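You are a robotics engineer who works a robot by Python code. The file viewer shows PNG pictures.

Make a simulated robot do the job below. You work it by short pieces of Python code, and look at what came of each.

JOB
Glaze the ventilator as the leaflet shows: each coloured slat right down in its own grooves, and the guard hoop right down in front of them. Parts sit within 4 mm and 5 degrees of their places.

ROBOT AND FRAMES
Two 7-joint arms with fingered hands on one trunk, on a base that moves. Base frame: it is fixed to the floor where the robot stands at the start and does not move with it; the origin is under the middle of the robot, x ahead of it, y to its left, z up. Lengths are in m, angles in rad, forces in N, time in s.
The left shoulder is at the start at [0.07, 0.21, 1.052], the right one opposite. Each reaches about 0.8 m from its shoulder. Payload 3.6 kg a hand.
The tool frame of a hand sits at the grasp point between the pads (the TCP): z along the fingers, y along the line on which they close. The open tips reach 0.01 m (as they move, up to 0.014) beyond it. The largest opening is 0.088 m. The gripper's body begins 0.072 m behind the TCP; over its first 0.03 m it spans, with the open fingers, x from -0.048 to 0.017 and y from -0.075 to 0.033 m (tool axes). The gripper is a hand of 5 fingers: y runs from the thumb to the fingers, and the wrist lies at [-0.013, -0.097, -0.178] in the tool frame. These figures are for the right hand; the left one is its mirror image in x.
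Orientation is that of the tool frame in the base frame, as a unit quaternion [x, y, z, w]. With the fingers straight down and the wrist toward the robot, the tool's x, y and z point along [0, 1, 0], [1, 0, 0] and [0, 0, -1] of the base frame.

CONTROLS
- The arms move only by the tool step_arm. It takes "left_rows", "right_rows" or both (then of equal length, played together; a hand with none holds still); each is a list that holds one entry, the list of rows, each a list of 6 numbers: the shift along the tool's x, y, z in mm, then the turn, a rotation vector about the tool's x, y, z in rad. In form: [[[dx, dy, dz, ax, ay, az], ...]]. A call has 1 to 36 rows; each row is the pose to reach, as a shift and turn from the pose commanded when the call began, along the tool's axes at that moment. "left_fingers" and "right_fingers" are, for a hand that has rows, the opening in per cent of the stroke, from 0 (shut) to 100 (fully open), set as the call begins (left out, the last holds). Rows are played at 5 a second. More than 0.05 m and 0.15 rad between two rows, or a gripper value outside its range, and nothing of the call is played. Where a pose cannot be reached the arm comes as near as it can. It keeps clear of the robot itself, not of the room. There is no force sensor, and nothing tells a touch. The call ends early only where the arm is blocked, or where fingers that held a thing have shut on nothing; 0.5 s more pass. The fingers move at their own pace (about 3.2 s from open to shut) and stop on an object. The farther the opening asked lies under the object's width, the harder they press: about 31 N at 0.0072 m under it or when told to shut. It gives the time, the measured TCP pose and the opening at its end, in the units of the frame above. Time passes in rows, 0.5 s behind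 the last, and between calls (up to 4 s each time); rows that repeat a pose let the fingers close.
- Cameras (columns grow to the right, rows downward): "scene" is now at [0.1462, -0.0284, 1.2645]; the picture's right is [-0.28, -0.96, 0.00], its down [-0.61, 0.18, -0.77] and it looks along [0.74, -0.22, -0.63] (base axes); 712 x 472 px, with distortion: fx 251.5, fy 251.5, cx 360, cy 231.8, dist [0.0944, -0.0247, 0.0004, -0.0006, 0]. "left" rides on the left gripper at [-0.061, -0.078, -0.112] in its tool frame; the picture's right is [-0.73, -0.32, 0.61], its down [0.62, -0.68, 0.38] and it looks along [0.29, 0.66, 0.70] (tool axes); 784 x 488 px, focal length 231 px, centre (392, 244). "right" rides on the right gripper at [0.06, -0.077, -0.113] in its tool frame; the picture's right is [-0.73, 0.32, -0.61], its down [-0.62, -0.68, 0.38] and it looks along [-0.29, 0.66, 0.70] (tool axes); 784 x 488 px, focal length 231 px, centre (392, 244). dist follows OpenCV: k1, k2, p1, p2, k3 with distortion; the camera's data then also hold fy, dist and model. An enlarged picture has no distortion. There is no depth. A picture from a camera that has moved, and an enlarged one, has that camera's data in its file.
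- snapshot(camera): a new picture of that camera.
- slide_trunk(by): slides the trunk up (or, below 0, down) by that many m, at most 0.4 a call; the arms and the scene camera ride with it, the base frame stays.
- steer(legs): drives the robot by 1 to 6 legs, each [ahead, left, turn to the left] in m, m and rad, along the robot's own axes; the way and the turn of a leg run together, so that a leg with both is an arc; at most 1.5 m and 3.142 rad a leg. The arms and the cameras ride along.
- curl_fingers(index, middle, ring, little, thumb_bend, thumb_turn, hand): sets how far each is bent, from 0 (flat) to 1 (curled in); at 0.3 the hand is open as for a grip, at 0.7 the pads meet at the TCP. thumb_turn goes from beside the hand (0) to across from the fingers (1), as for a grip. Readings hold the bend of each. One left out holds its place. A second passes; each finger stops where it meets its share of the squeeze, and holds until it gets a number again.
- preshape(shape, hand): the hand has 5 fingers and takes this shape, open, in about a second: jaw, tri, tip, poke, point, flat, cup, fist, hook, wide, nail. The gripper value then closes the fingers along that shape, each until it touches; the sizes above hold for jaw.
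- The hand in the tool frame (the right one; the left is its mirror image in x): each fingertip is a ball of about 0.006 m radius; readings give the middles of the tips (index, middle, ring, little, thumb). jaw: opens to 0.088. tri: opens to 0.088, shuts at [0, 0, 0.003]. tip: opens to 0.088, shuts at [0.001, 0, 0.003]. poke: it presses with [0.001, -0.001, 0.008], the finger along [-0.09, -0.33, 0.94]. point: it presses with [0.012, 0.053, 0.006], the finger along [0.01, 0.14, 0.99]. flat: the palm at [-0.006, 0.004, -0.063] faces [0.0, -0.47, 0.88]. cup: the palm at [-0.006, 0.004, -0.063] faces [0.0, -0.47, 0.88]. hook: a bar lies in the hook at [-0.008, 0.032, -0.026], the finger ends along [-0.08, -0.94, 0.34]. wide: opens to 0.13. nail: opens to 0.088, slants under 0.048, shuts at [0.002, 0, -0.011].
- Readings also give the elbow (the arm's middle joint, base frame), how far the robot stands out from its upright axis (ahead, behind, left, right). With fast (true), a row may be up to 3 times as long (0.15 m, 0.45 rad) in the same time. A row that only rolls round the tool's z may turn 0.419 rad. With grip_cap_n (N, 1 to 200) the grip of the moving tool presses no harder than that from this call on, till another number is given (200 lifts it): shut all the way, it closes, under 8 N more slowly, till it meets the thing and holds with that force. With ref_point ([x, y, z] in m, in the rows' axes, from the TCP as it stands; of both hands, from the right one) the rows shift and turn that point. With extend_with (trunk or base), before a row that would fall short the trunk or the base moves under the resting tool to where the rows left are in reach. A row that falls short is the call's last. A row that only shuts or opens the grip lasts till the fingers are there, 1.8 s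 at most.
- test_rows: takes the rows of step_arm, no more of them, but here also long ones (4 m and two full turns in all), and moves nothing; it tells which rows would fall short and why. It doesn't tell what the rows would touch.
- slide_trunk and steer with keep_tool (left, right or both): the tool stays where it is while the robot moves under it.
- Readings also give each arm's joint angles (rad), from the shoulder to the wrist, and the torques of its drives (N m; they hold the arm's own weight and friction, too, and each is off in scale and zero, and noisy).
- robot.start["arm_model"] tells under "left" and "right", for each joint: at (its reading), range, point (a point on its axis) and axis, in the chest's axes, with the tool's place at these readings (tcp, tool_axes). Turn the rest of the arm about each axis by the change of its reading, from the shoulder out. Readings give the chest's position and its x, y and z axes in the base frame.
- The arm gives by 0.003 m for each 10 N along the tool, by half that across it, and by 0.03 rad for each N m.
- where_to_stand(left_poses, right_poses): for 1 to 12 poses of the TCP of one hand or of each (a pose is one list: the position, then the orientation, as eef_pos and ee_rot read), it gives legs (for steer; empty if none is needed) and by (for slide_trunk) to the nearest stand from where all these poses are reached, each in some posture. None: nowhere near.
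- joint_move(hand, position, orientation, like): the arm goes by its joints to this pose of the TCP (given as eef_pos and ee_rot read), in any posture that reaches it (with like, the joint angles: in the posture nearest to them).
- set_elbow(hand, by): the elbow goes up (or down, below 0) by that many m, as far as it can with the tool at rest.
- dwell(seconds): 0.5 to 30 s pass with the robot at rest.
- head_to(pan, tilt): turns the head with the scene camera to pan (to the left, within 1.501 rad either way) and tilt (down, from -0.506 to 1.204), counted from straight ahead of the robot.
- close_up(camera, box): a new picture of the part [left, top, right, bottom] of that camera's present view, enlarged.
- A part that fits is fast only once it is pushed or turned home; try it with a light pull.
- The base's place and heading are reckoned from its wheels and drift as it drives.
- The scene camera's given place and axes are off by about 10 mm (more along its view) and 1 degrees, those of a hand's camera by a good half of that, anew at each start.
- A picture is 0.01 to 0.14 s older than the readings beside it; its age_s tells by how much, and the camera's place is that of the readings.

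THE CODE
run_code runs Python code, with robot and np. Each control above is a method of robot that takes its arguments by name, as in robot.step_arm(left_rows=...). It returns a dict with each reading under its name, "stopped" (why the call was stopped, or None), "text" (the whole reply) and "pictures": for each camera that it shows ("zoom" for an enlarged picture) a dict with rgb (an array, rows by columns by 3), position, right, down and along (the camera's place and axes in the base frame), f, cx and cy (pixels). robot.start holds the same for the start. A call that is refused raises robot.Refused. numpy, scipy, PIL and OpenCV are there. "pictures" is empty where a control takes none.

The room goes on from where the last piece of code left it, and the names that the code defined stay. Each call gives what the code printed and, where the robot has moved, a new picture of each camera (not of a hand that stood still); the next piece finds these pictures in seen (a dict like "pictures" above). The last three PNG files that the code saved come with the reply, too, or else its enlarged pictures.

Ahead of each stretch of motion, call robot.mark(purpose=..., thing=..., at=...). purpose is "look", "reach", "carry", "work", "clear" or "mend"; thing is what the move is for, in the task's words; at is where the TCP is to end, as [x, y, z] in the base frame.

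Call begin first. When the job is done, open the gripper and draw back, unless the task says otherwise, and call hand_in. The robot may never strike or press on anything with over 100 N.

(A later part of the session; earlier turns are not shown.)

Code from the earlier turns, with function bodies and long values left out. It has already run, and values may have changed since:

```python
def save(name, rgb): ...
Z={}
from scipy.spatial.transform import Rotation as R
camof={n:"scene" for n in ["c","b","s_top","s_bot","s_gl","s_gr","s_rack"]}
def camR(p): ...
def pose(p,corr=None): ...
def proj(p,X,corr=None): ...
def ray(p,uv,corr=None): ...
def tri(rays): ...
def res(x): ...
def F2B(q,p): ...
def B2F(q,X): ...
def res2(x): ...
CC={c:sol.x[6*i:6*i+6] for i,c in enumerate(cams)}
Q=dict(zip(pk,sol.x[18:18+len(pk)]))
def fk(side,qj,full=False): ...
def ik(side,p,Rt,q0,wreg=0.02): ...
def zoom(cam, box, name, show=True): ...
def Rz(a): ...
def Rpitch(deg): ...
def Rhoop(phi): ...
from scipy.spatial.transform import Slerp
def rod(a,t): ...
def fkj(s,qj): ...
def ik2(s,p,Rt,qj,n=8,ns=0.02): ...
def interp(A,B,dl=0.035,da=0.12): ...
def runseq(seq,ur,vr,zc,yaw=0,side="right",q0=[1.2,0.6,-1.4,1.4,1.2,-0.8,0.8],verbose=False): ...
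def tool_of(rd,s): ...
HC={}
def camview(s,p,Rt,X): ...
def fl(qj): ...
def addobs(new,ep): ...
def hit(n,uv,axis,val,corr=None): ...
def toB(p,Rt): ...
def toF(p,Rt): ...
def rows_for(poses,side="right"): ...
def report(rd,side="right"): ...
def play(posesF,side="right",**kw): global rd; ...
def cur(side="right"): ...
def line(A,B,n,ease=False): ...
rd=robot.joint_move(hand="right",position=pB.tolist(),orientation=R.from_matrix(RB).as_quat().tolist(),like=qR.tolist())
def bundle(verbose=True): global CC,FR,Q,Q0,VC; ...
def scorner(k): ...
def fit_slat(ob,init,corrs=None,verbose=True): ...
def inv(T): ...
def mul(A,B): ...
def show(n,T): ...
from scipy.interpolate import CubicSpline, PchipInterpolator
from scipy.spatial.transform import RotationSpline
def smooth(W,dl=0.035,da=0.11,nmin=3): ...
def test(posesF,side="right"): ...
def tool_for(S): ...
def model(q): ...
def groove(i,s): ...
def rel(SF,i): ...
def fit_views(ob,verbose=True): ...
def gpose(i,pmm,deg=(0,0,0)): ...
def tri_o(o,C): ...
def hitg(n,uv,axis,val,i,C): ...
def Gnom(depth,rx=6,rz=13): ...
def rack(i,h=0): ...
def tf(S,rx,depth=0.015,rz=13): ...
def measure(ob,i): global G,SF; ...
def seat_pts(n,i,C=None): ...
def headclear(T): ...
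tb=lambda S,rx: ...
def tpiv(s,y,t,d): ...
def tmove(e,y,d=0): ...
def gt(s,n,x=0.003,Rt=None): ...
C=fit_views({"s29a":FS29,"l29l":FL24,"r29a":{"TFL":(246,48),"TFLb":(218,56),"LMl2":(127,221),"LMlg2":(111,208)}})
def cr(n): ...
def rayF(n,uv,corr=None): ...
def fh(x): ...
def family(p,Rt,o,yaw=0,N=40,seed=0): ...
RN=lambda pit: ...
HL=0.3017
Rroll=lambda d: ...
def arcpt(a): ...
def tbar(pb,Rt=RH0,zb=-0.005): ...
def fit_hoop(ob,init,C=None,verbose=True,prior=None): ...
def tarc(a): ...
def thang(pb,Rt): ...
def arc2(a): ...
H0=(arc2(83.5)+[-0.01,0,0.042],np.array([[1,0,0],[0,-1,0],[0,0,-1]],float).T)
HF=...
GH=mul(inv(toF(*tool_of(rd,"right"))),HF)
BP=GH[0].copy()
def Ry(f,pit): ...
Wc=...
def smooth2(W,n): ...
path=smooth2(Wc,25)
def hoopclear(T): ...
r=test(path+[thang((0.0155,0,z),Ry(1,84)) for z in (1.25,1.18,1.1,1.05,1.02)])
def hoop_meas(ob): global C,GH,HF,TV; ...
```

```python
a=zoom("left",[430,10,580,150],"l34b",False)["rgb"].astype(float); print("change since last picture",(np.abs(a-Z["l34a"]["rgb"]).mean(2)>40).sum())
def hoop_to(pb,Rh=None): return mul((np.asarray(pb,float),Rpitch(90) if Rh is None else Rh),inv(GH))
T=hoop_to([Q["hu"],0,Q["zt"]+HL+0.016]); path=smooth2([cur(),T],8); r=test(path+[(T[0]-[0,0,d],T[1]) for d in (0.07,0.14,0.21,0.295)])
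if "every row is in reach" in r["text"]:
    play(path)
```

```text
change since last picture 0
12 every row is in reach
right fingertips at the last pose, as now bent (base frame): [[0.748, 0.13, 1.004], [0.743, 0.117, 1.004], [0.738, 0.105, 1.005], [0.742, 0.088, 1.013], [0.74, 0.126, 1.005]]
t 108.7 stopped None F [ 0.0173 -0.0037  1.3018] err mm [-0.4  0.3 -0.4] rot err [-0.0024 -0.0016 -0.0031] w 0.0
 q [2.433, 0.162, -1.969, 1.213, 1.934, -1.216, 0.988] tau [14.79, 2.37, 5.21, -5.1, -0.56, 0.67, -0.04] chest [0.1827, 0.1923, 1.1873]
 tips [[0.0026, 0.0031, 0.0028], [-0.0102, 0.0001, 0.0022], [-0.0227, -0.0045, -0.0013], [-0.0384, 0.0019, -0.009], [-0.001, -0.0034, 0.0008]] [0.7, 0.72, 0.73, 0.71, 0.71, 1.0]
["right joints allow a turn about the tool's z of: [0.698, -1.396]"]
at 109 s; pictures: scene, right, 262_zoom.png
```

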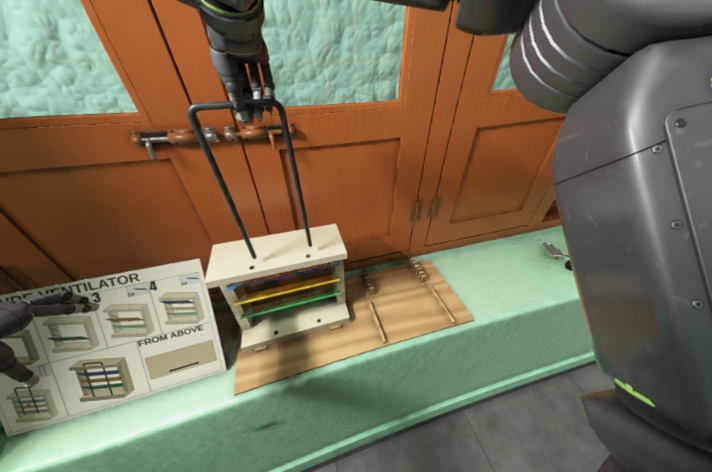

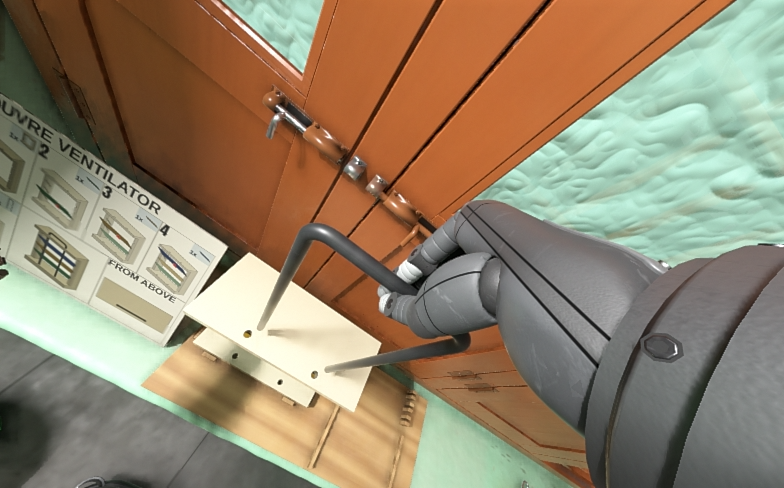

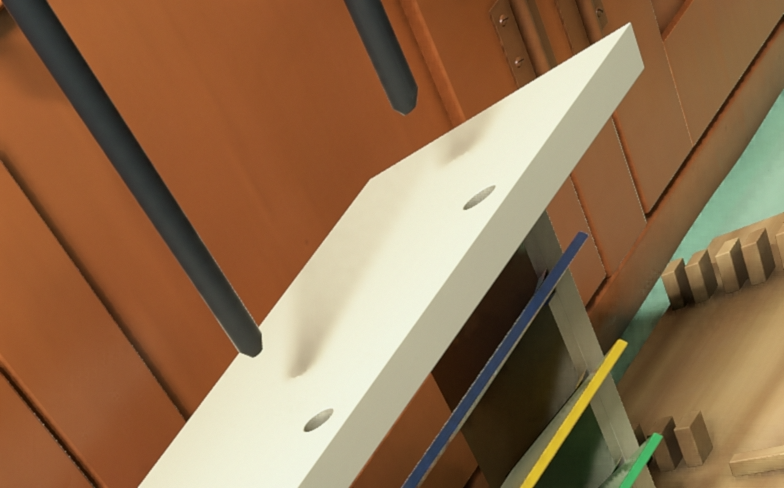

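```python
zoom("right",[200,130,560,420],"r35a"); zoom("scene",[215,215,345,295],"s35a"); zoom("left",[430,10,580,150],"l35a")
```

```text
at 109 s; pictures: r35a.png, s35a.png, l35a.png
```

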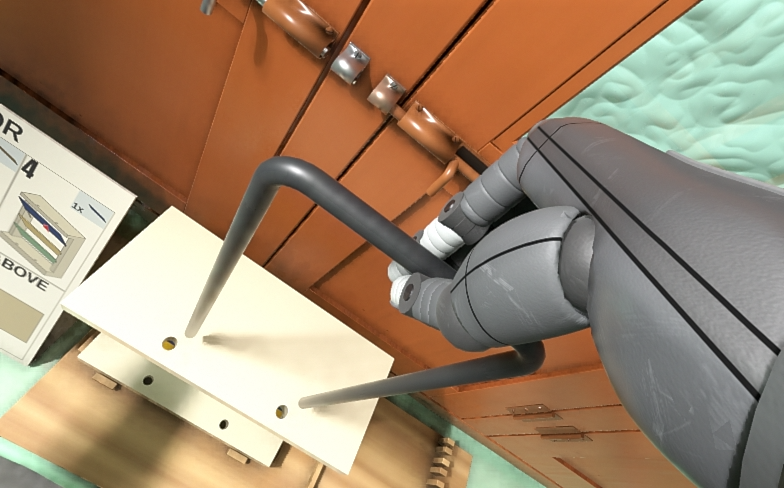

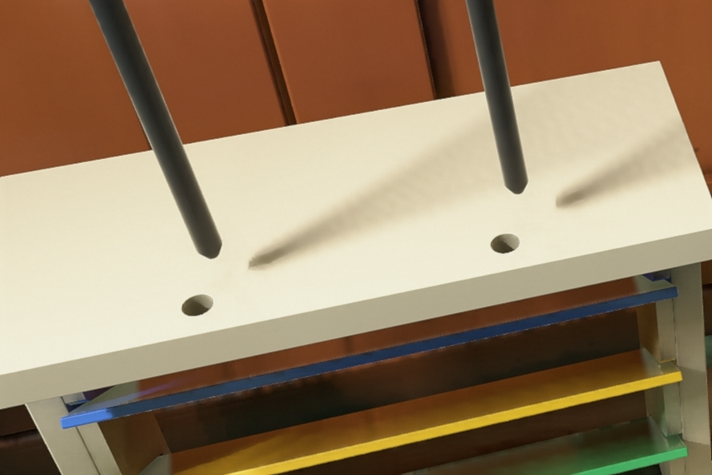

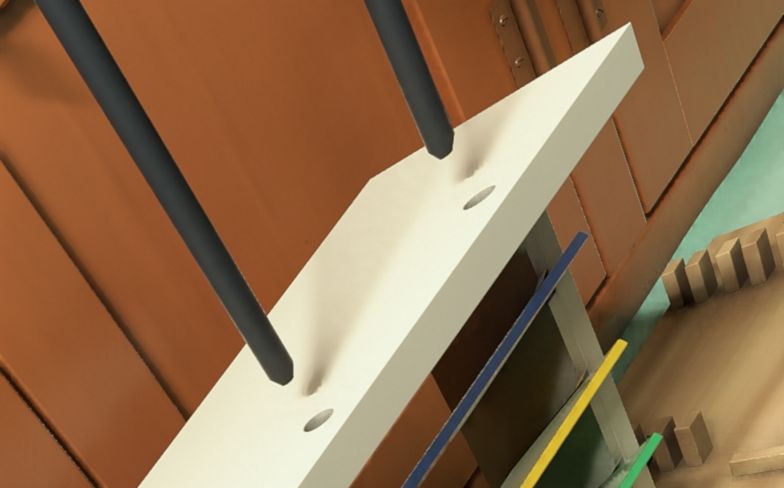

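```python
FS34={"THL":(197.5,305.5),"THR":(505,243.5),"TBR":(660,61)}; FL34={"THL":(318,420),"THR":(479,197.5),"TFR":(630,22),"TBR":(371,179),"TFRb":(644,68)}
hoop_meas({"r35a":{"THL":(169,344),"THR":(281.5,411),"BHL":(148,380.5),"BHR":(224,425),"TFL":(61,305),"TBL":(172,206),"TBR":(393,359),"bar":[(330,192),(425,262)],"p":[(256,200),(203,305)],"m":[(330,398),(490,368)],"tp":(188,335),"tm":(301,404)},
"s35a":{**FS34,"tp":(213,258),"tm":(517,193),"p":[(114,10)],"m":[(482,10)]},
"l35a":{**FL34,"tp":(287,384),"tm":(444,157),"p":[(63,10)],"m":[(386,10)]}})
def tip_err(): return HF[0]+HF[1]@[0,0,HL]-[Q["hu"],0,Q["zt"]], np.arctan2(-HF[1][0,0],HF[1][1,0])
def shifted(d,yaw=0):
    Rr=Rz(yaw); return HF[0]+Rr@(TV[0]-HF[0])+d, Rr@cur()[1]
e,yw=tip_err(); print(e,yw)
if np.abs(e[:2]).max()<0.02:
    play(smooth2([cur(),shifted(np.array([0,0,0.005])-e,-yw)],6))
```

```text
tool by sight - cmd [ 0.8 -0.3  0.7]
hoop res [-0.7 -0.8 -1.  -0.9  1.1  0.7  0.   1.1  0.3  0.3  0.6  0.2  0.1 -0.5  0.8 -0.4  0.5  0.2  0.8 -0.2 -0.1 -0.  -0.   0.3 -0.  -0.1 -0.4  0.9]
hoop in tool [  4.8  -0.6 -12.2] [ 0.29 -6.8   1.72]
bar [   2.    -0.6 1315.5] x [ 0.0026  0.9997 -0.0249] legs [ 0.029  -0.025  -0.9993]
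tp fit [  10.9   -8.2 1012.5] tri [  11.2   -8.  1011.6]
tm fit [  10.5   -8.2 1015.5] tri [  10.9   -8.2 1015.5]
[ 0.0107 -0.0082  0.0157] -0.0025690869218075963
t 110.0 stopped None F [0.0086 0.0035 1.2911] err mm [ 0.7 -0.4 -1.2] rot err [-0.004  -0.0007  0.0015] w 0.0
 q [2.456, 0.162, -1.991, 1.276, 1.948, -1.183, 1.026] tau [15.24, 2.73, 4.92, -4.69, -0.67, 0.73, 0.02] chest [0.1828, 0.1925, 1.187]
 tips [[0.0026, 0.0031, 0.0028], [-0.0102, 0.0001, 0.0022], [-0.0227, -0.0045, -0.0013], [-0.0384, 0.0019, -0.009], [-0.0025, -0.0044, 0.0018]] [0.7, 0.72, 0.73, 0.71, 0.71, 1.0]
["right joints allow a turn about the tool's z of: [0.698, -1.396]"]
at 110 s; pictures: scene, right
```

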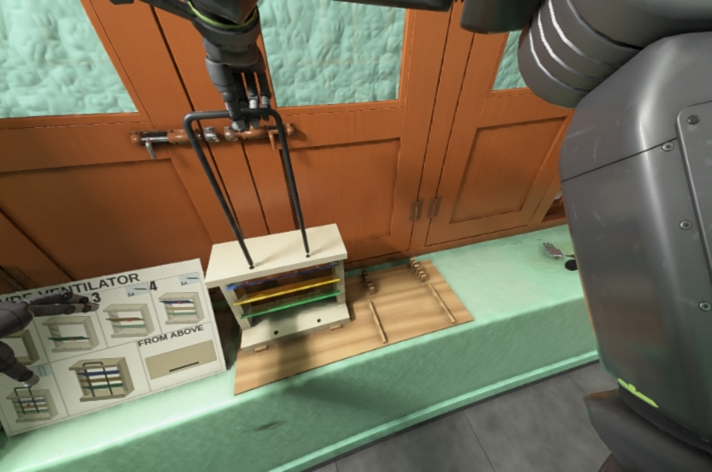

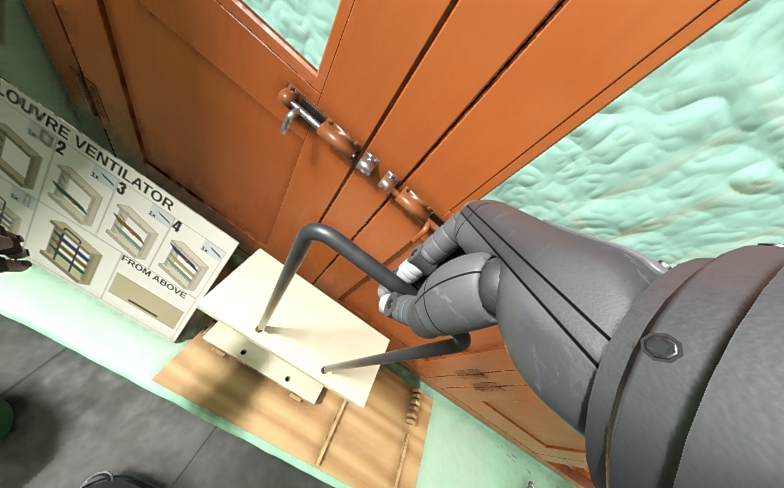

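```python
zoom("right",[200,130,560,420],"r36a"); zoom("scene",[215,215,345,295],"s36a"); zoom("left",[430,10,580,150],"l36a")
```

```text
at 110 s; pictures: r36a.png, s36a.png, l36a.png
```

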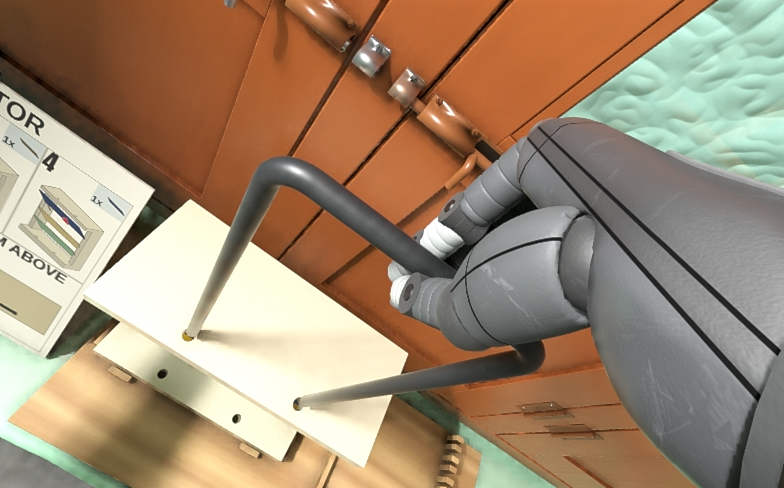

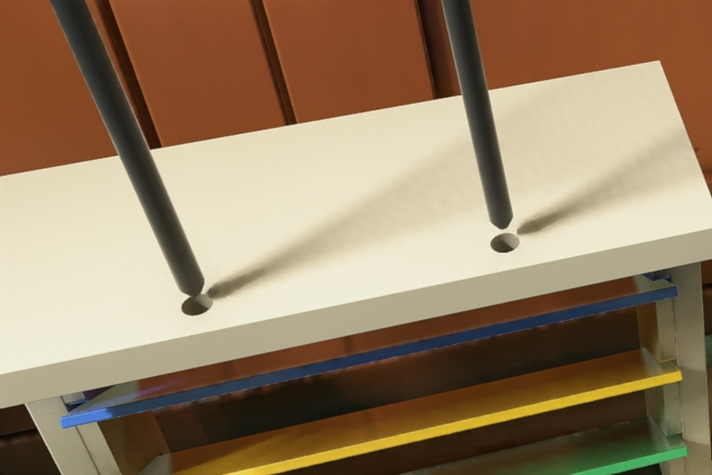

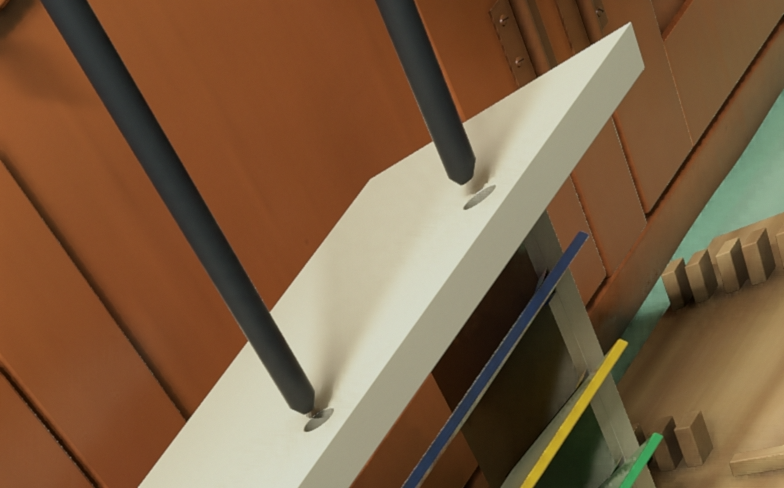

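```python
hoop_meas({"r36a":{"BHL":(162.5,374),"BHR":(236.5,419),"TFL":(81,295),"TBL":(191,199),"TBR":(408,353),"bar":[(330,192),(425,262)],"p":[(256,200),(204,305)],"m":[(330,398),(490,368)],"tp":(190,335),"tm":(302,404)},
"s36a":{**FS34,"tp":(195,295),"tm":(503,228),"p":[(76,10)],"m":[(457,10)]},
"l36a":{**FL34,"tp":(307,412),"tm":(465,183),"p":[(69,10)],"m":[(399,10)]}})
e,yw=tip_err(); print(e,yw)
if np.abs(e[:2]).max()<0.003:
    p0,R0=cur(); c=np.array([-e[0],-e[1],0])
    play([(p0+c*f-[0,0,d],R0) for f,d in ((0.6,0.001),(1,0.003),(1,0.006),(1,0.010),(1,0.015),(1,0.021),(1,0.027))])
    zoom("right",[200,130,560,420],"r37a"); zoom("scene",[215,215,345,295],"s37a"); zoom("left",[430,10,580,150],"l37a")
```

```text
tool by sight - cmd [ 0.8 -0.9 -0.9]
hoop res [-0.2 -0.4 -0.6 -0.4  1.1  0.2  0.3  0.5 -0.3 -0.  -0.6  1.  -0.1 -0.1  0.  -0.1  0.3 -0.2  1.1 -0.4  0.7 -0.3 -0.  -0.  -0.   0.2 -0.3  1.3]
hoop in tool [  5.4  -1.6 -14.3] [-0.12 -6.88  1.9 ]
bar [  -9.     7.  1306.1] x [-0.003   0.9997 -0.0235] legs [ 0.0332 -0.0234 -0.9992]
tp fit [   0.8   -0.1 1003.3] tri [   0.8   -0.1 1003.1]
tm fit [   1.2   -0.1 1006.1] tri [   1.4    0.  1006. ]
[ 0.001  -0.0001  0.0063] 0.0029982811369121615
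t 112.0 stopped None F [0.007  0.0047 1.2639] err mm [ 0.1  0.8 -1.4] rot err [-0.0028  0.0009  0.0016] w 0.0
 q [2.438, 0.183, -2.009, 1.367, 1.901, -1.131, 1.1] tau [14.28, 1.73, 5.08, -5.24, -0.7, 0.67, -0.07] chest [0.1827, 0.1924, 1.187]
 tips [[0.0026, 0.0031, 0.0028], [-0.0102, 0.0001, 0.0022], [-0.0227, -0.0045, -0.0013], [-0.0379, 0.0027, -0.0098], [-0.0025, -0.0044, 0.0018]] [0.7, 0.72, 0.73, 0.71, 0.71, 1.0]
["right joints allow a turn about the tool's z of: [0.698, -1.571]"]
at 112 s; pictures: scene, right, r37a.png, s37a.png, l37a.png
```

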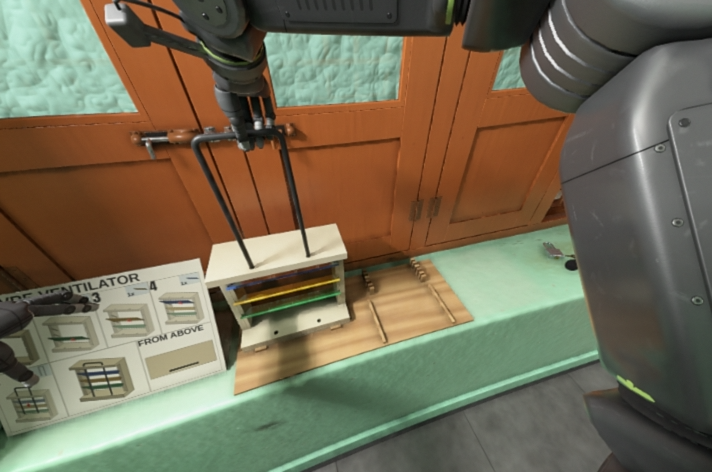

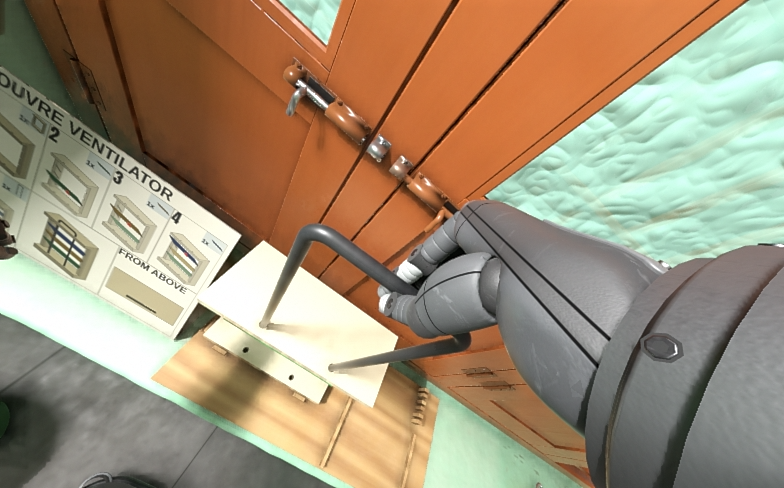

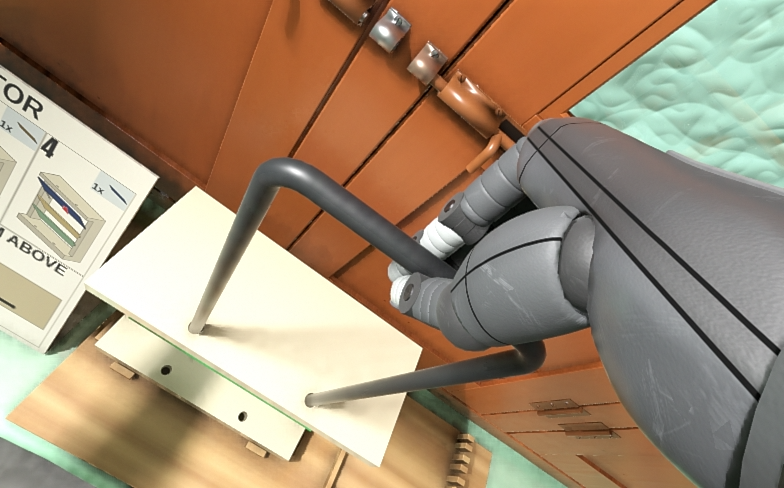

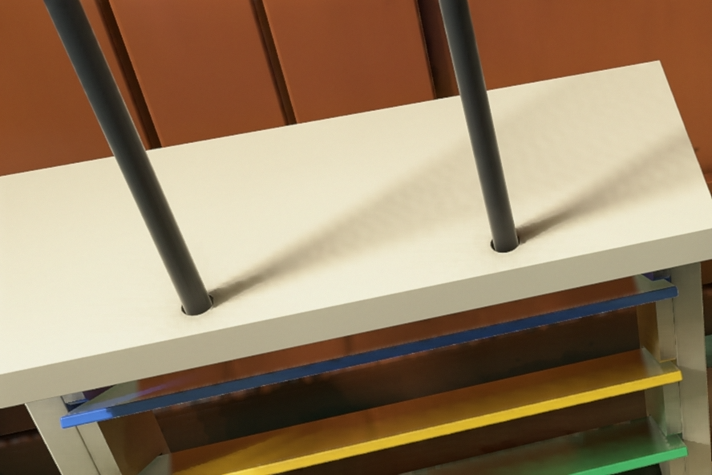

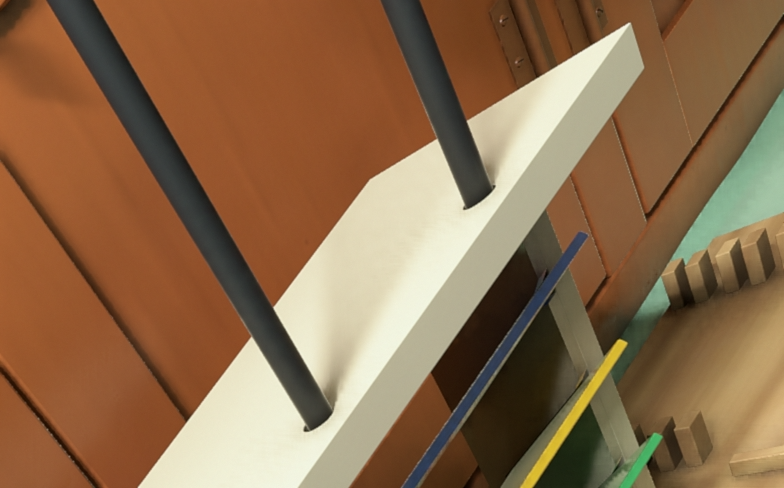

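```python
BP=np.array([0.0054,-0.0015,-0.0138])
p0,R0=cur(); R1=R.from_rotvec([np.radians(1.8),np.radians(3.2),0]).as_matrix()@R0
print("legs would go",R.from_rotvec([np.radians(1.35),np.radians(1.9),0]).apply(HF[1][:,2]),p0+R0@BP)
hb=lambda z,du=0,dv=0: thang([Q["hu"]+du,dv,z],R1)
path=smooth2([cur(),hb(1.215),hb(1.13),hb(1.049)],20); r=test(path+[hb(1.02)])
if "every row is in reach" in r["text"]:
    play(path)
```

```text
legs would go [ 0.0001  0.0002 -1.    ] [0.0047 0.0079 1.2795]
21 every row is in reach
right fingertips at the last pose, as now bent (base frame): [[0.747, 0.131, 1.002], [0.742, 0.118, 1.002], [0.737, 0.105, 1.003], [0.742, 0.089, 1.01], [0.739, 0.126, 1.003]]
t 116.2 stopped None F [ 0.0165 -0.0045  1.0329] err mm [-0.3 -1.  -1.7] rot err [-0.0049 -0.001  -0.001 ] w 0.0
 q [2.093, 0.227, -2.169, 1.663, 1.388, -0.84, 1.567] tau [16.19, 1.45, 6.2, -3.08, -0.65, 0.33, -0.01] chest [0.1821, 0.1914, 1.1891]
 tips [[0.0026, 0.0031, 0.0028], [-0.0102, 0.0001, 0.0022], [-0.0227, -0.0045, -0.0013], [-0.0378, 0.0028, -0.0107], [-0.0013, -0.004, 0.0007]] [0.7, 0.72, 0.73, 0.71, 0.71, 1.0]
["right joints allow a turn about the tool's z of: [1.222, -1.92]"]
at 116 s; pictures: scene, right
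```

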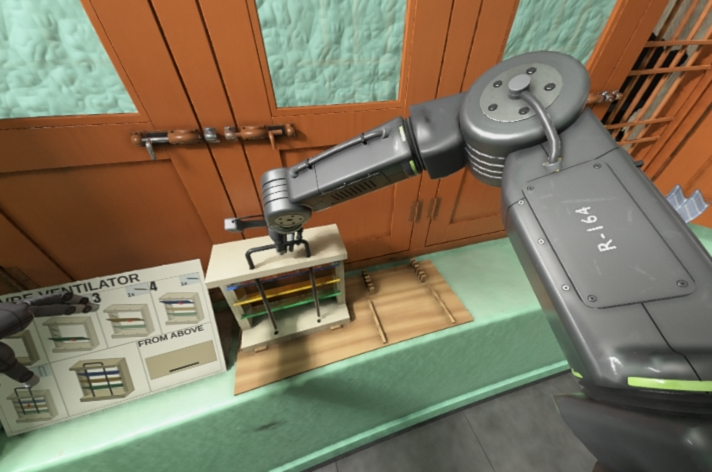

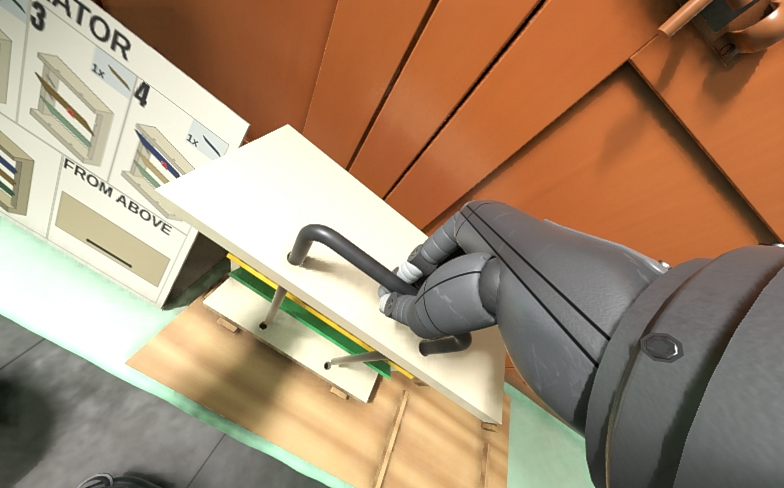

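```python
zoom("scene",[250,290,345,355],"s38a"); zoom("left",[515,160,620,270],"l38a"); zoom("left",[430,0,600,150],"l38t")
```

```text
at 116 s; pictures: s38a.png, l38a.png, l38t.png
```

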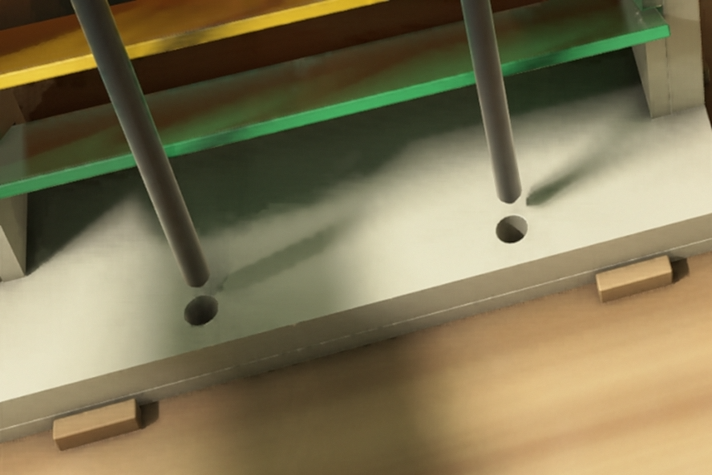

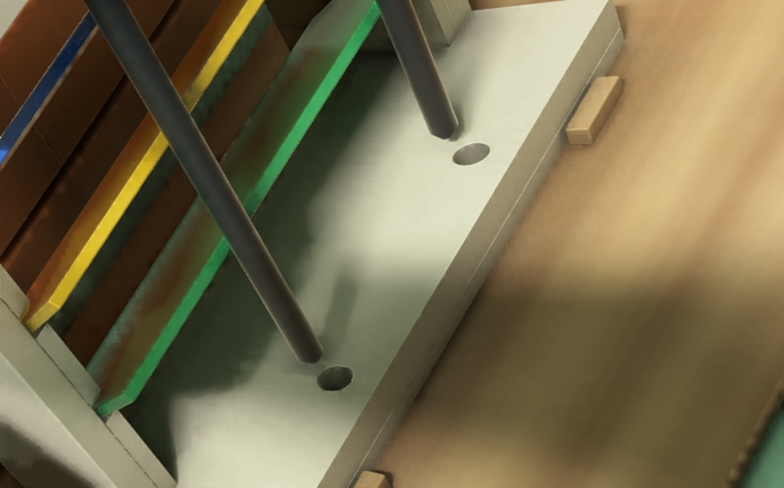

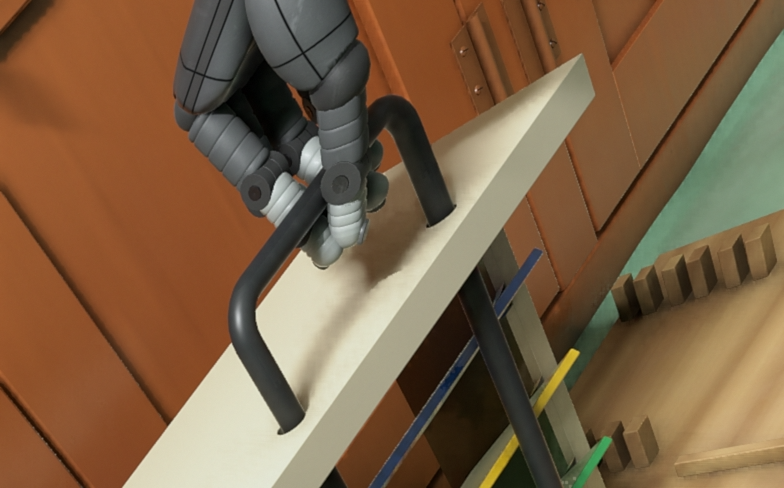

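```python
C=fit_views({"s38a":{"BHL":(201,310.5),"BHR":(511.5,229.5),"LPi":(25,275),"RPi":(651,117)},"l38a":{"BHL":(335,378),"BHR":(471.5,154),"RPi":(449,45)}})
for k,o,x in (("tp",{"s38a":(200,285),"l38a":(315,361)},.06),("tm",{"s38a":(511,201),"l38a":(448,137)},-.06)):
    X,e=tri_o(o,C); print(k,((B2F(Q,X)-[Q["hu"],x,Q["zb"]])*1000).round(1),np.round(e,4))
zoom("right",[240,290,360,390],"r38a")
```

```text
scene [ 0.0001  0.0002 -0.     -0.0008  0.0004  0.0003] max res 0.9
left [ 0.     -0.0004  0.      0.0007  0.0003  0.0002] max res 0.9
tp [ 5.4 -1.5  8.2] [0.0001 0.0001]
tm [ 7.2 -1.8  8.2] [0.0001 0.0001]
at 116 s; pictures: r38a.png
```

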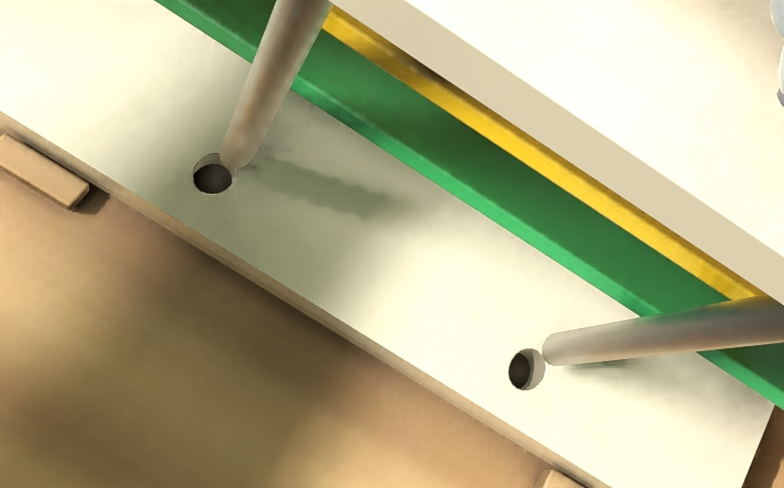

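```python
zoom("right",[265,215,345,290],"r38p"); zoom("right",[405,325,485,375],"r38m"); zoom("scene",[238,232,322,280],"s38t")
```

```text
at 116 s; pictures: r38p.png, r38m.png, s38t.png
```

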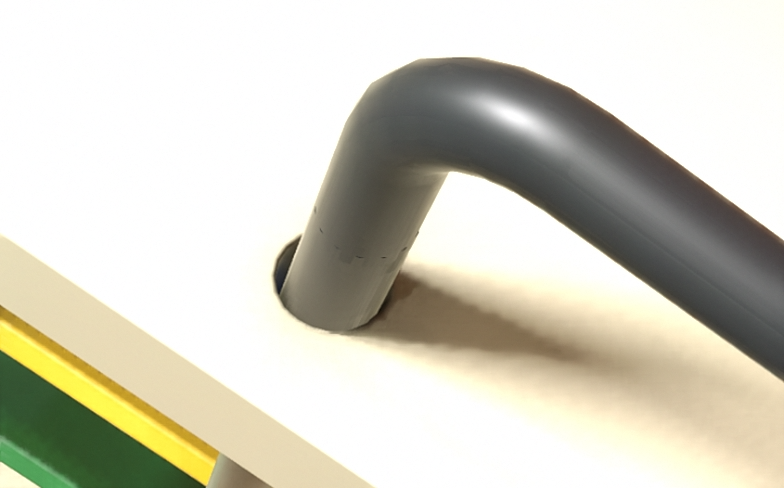

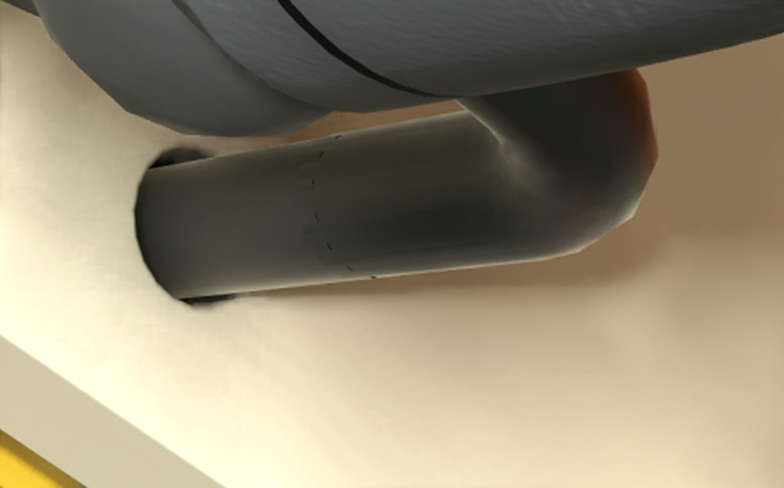

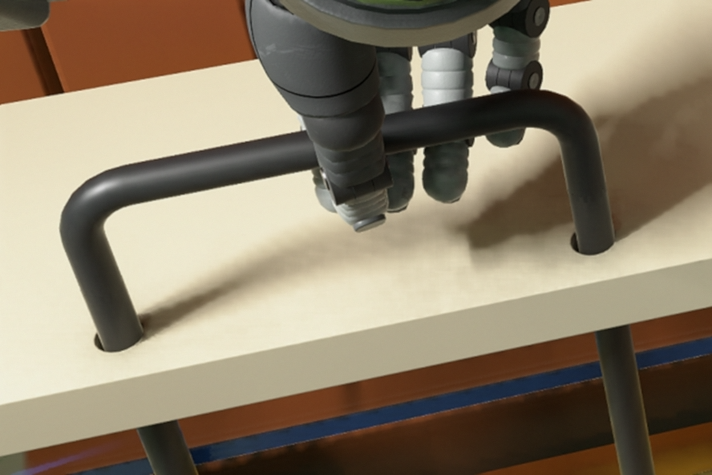

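```python
R1=R.from_rotvec([np.radians(0.3),np.radians(1.0),np.radians(-0.2)]).as_matrix()@R1
play(line(cur(),hb(1.045,0.0024,0.0004),4,True))
```

```text
t 117.1 stopped None F [ 0.018  -0.0042  1.0292] err mm [-1.  -1.1 -1.3] rot err [ 0.0013 -0.0019  0.0048] w 0.0
 q [2.077, 0.23, -2.166, 1.646, 1.405, -0.834, 1.546] tau [16.27, 1.28, 6.59, -3.42, -0.57, 0.42, -0.01] chest [0.1821, 0.1914, 1.1891]
 tips [[0.0026, 0.0031, 0.0028], [-0.0102, 0.0001, 0.0022], [-0.0227, -0.0045, -0.0013], [-0.0378, 0.0028, -0.0107], [-0.0013, -0.004, 0.0007]] [0.7, 0.72, 0.73, 0.71, 0.71, 1.0]
["right joints allow a turn about the tool's z of: [1.222, -1.92]"]
at 117 s; pictures: scene, right
```

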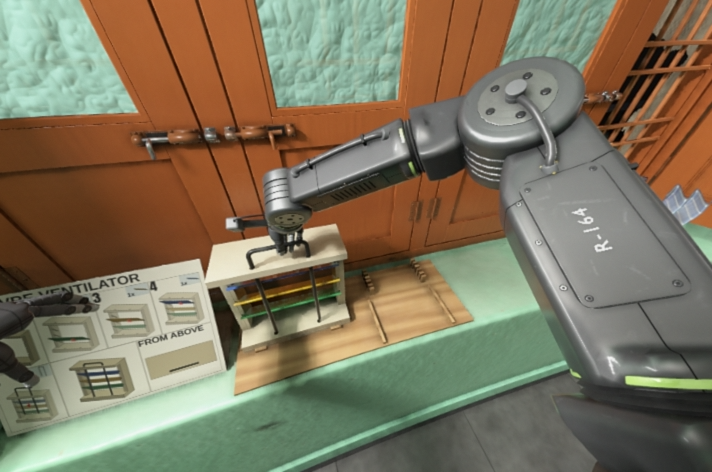

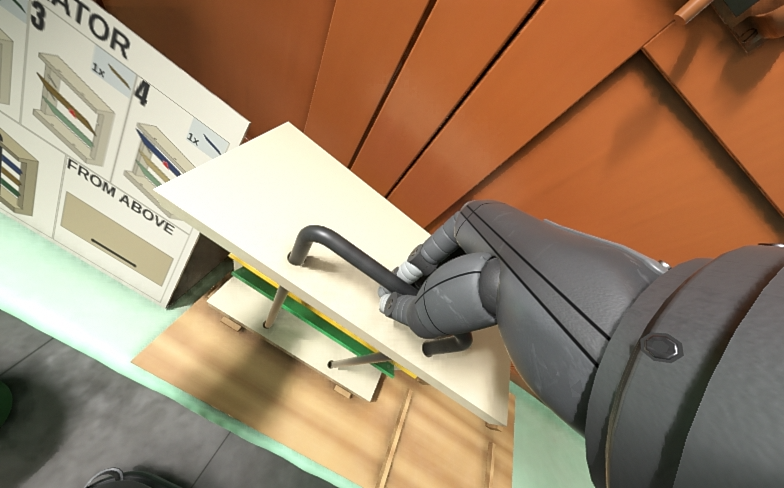

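```python
zoom("scene",[250,290,345,355],"s39a"); zoom("left",[515,160,620,270],"l39a"); zoom("right",[240,290,360,390],"r39a")
```

```text
at 117 s; pictures: s39a.png, l39a.png, r39a.png
```

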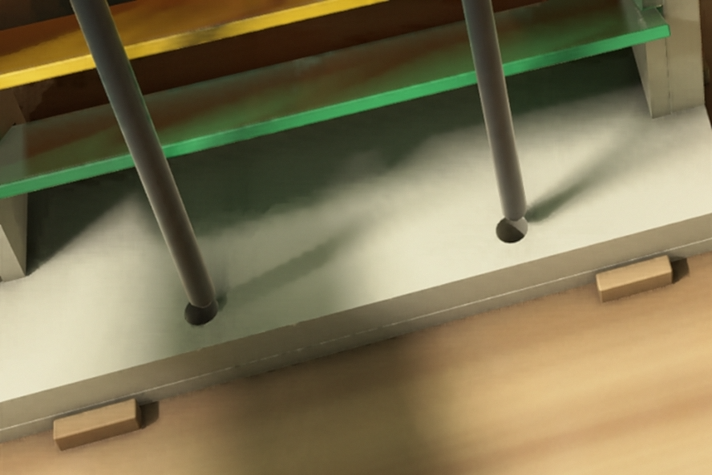

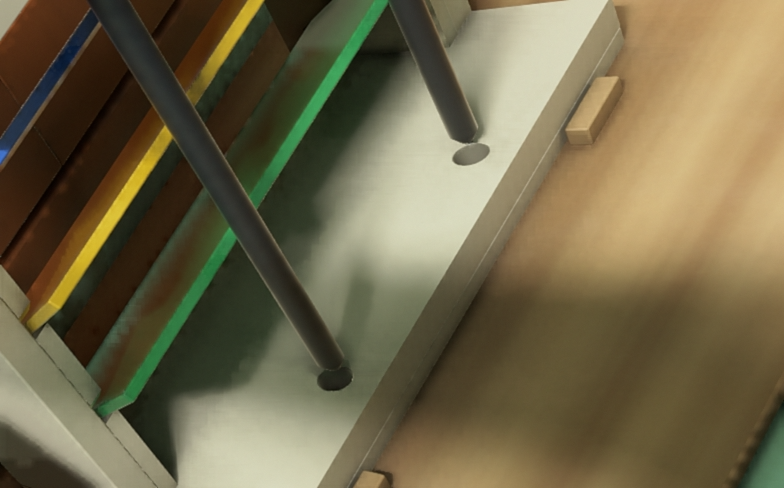

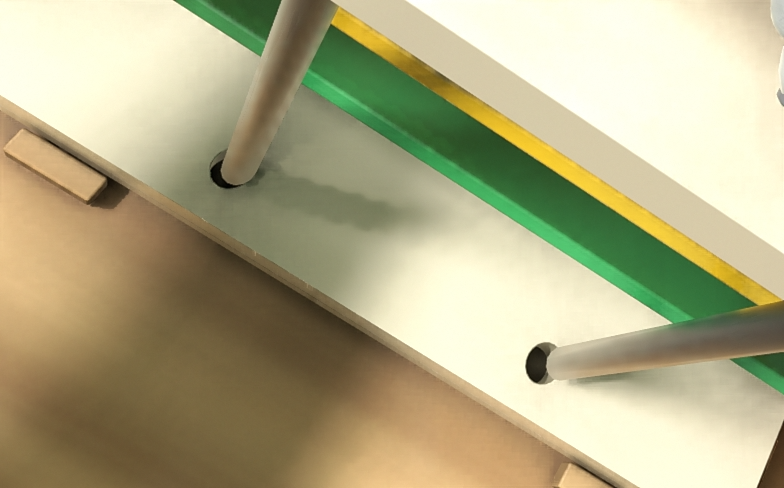

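```python
for k,o,x in (("tp",{"s39a":(205,305),"l39a":(335,368)},.06),("tm",{"s39a":(515,219),"l39a":(468,141)},-.06)):
    X,e=tri_o(o,C); d=(B2F(Q,X)-[Q["hu"],x,Q["zb"]])*1000; print(k,d.round(1)); assert np.hypot(*d[:2])<3.6
R1=R.from_rotvec([np.radians(0.5),0,0]).as_matrix()@R1
play([hb(z,0.0024,0.0004) for z in (1.044,1.042,1.039,1.035,1.031,1.0275,1.0255)])
zoom("scene",[250,290,345,355],"s40a"); zoom("left",[515,160,620,270],"l40a"); zoom("left",[430,0,600,150],"l40t")
```

```text
tp [-0.7 -2.2  3.9]
tm [ 0.7 -2.1  5.2]
t 119.1 stopped None F [ 0.0189 -0.0038  1.0097] err mm [ 0.  -0.9 -1.3] rot err [-0.0022  0.0018 -0.0007] w 0.0
 q [2.011, 0.243, -2.14, 1.649, 1.325, -0.852, 1.585] tau [16.94, -1.21, 7.72, -2.02, -0.35, 0.83, -0.03] chest [0.1835, 0.1916, 1.1883]
 tips [[0.0102, 0.0018, 0.0031], [-0.0093, -0.0013, 0.0016], [-0.0227, -0.0045, -0.0013], [-0.0378, 0.002, -0.0101], [0.0004, -0.0031, 0.0024]] [0.68, 0.72, 0.73, 0.71, 0.72, 1.0]
["right joints allow a turn about the tool's z of: [1.222, -1.92]"]
at 119 s; pictures: scene, right, s40a.png, l40a.png, l40t.png
```

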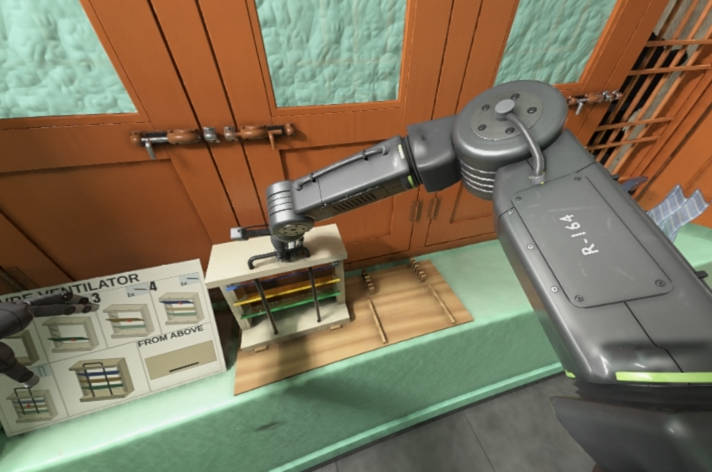

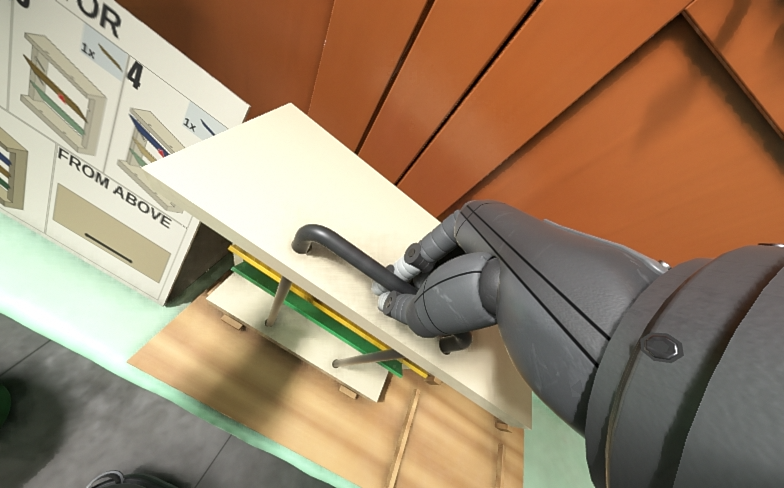

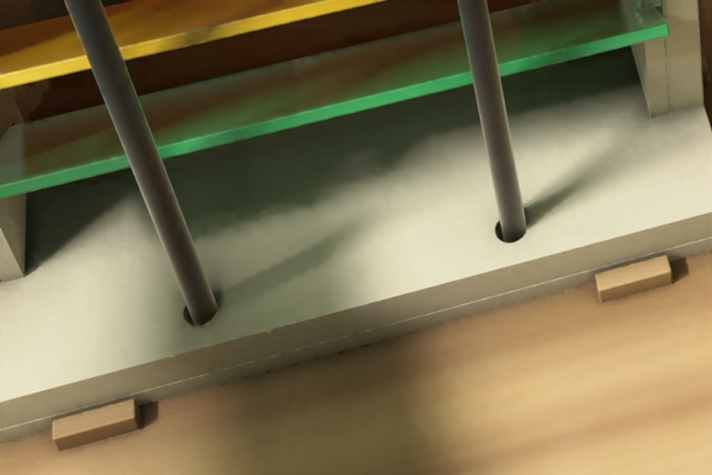

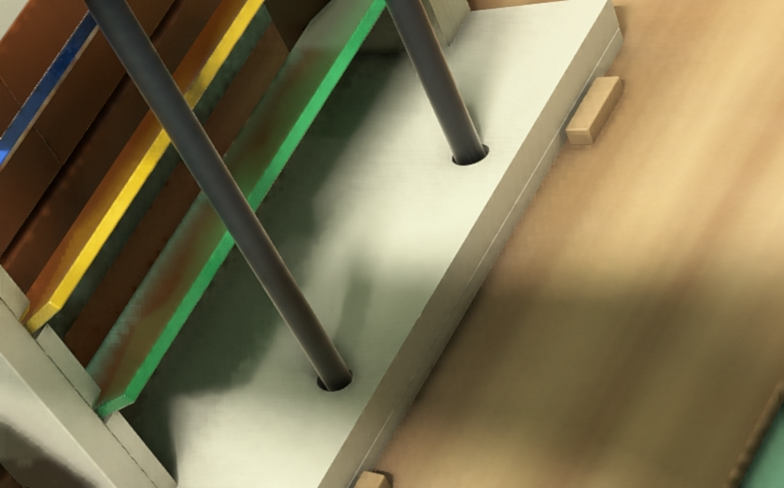

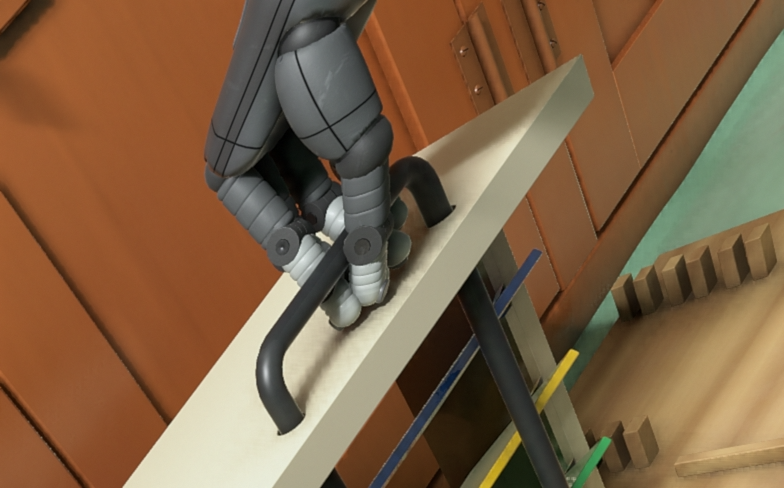

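```python
p0,R0=cur()
robot.mark(purpose="clear",thing="guard hoop",at=F2B(Q,p0+[-0.01,0,0.06]).tolist())
play([(p0+[0,0,h],R0) for h in (0.001,0.0015,0.002,0.002,0.002,0.003)],fingers=45,grip_cap_n=200)
if rd["right_gripper_width"]>0.025:
    play([(p0+[u,0,h],R0) for u,h in ((0,0.008),(0,0.018),(0,0.032),(-0.003,0.046),(-0.007,0.056),(-0.01,0.06))])
zoom("scene",[205,215,365,355],"s41a"); zoom("left",[400,10,640,305],"l41a"); zoom("right",[170,190,480,440],"r41a")
```

```text
t 121.5 stopped None F [ 0.0189 -0.0037  1.0141] err mm [-0.  -0.8  0.1] rot err [-0.0006  0.0003  0.002 ] w 0.0407
 q [2.012, 0.243, -2.135, 1.642, 1.335, -0.853, 1.571] tau [14.24, -0.25, 5.49, -2.44, -0.35, 0.15, -0.09] chest [0.1816, 0.1915, 1.1886]
 tips [[0.0045, 0.0265, 0.0033], [-0.0091, 0.0256, 0.0024], [-0.0227, 0.0263, 0.0], [-0.0348, 0.0278, -0.0105], [-0.0006, -0.026, 0.0023]] [0.52, 0.52, 0.53, 0.52, 0.5, 1.0]
["right joints allow a turn about the tool's z of: [1.222, -1.92]"]
t 123.0 stopped None F [ 0.0097 -0.0029  1.0705] err mm [ 0.8 -0.  -0.5] rot err [-0.0006  0.0003  0.002 ] w 0.0407
 q [2.1, 0.283, -2.053, 1.667, 1.45, -0.941, 1.485] tau [14.57, 0.33, 5.69, -2.64, -0.33, 0.09, -0.11] chest [0.1814, 0.1915, 1.1886]
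 tips [[0.0045, 0.0265, 0.0033], [-0.0091, 0.0256, 0.0024], [-0.0227, 0.0263, 0.0], [-0.0348, 0.0278, -0.0105], [-0.0006, -0.026, 0.0023]] [0.52, 0.52, 0.53, 0.52, 0.5, 1.0]
["right joints allow a turn about the tool's z of: [1.222, -1.92]"]
at 123 s; pictures: scene, right, s41a.png, l41a.png, r41a.png
```

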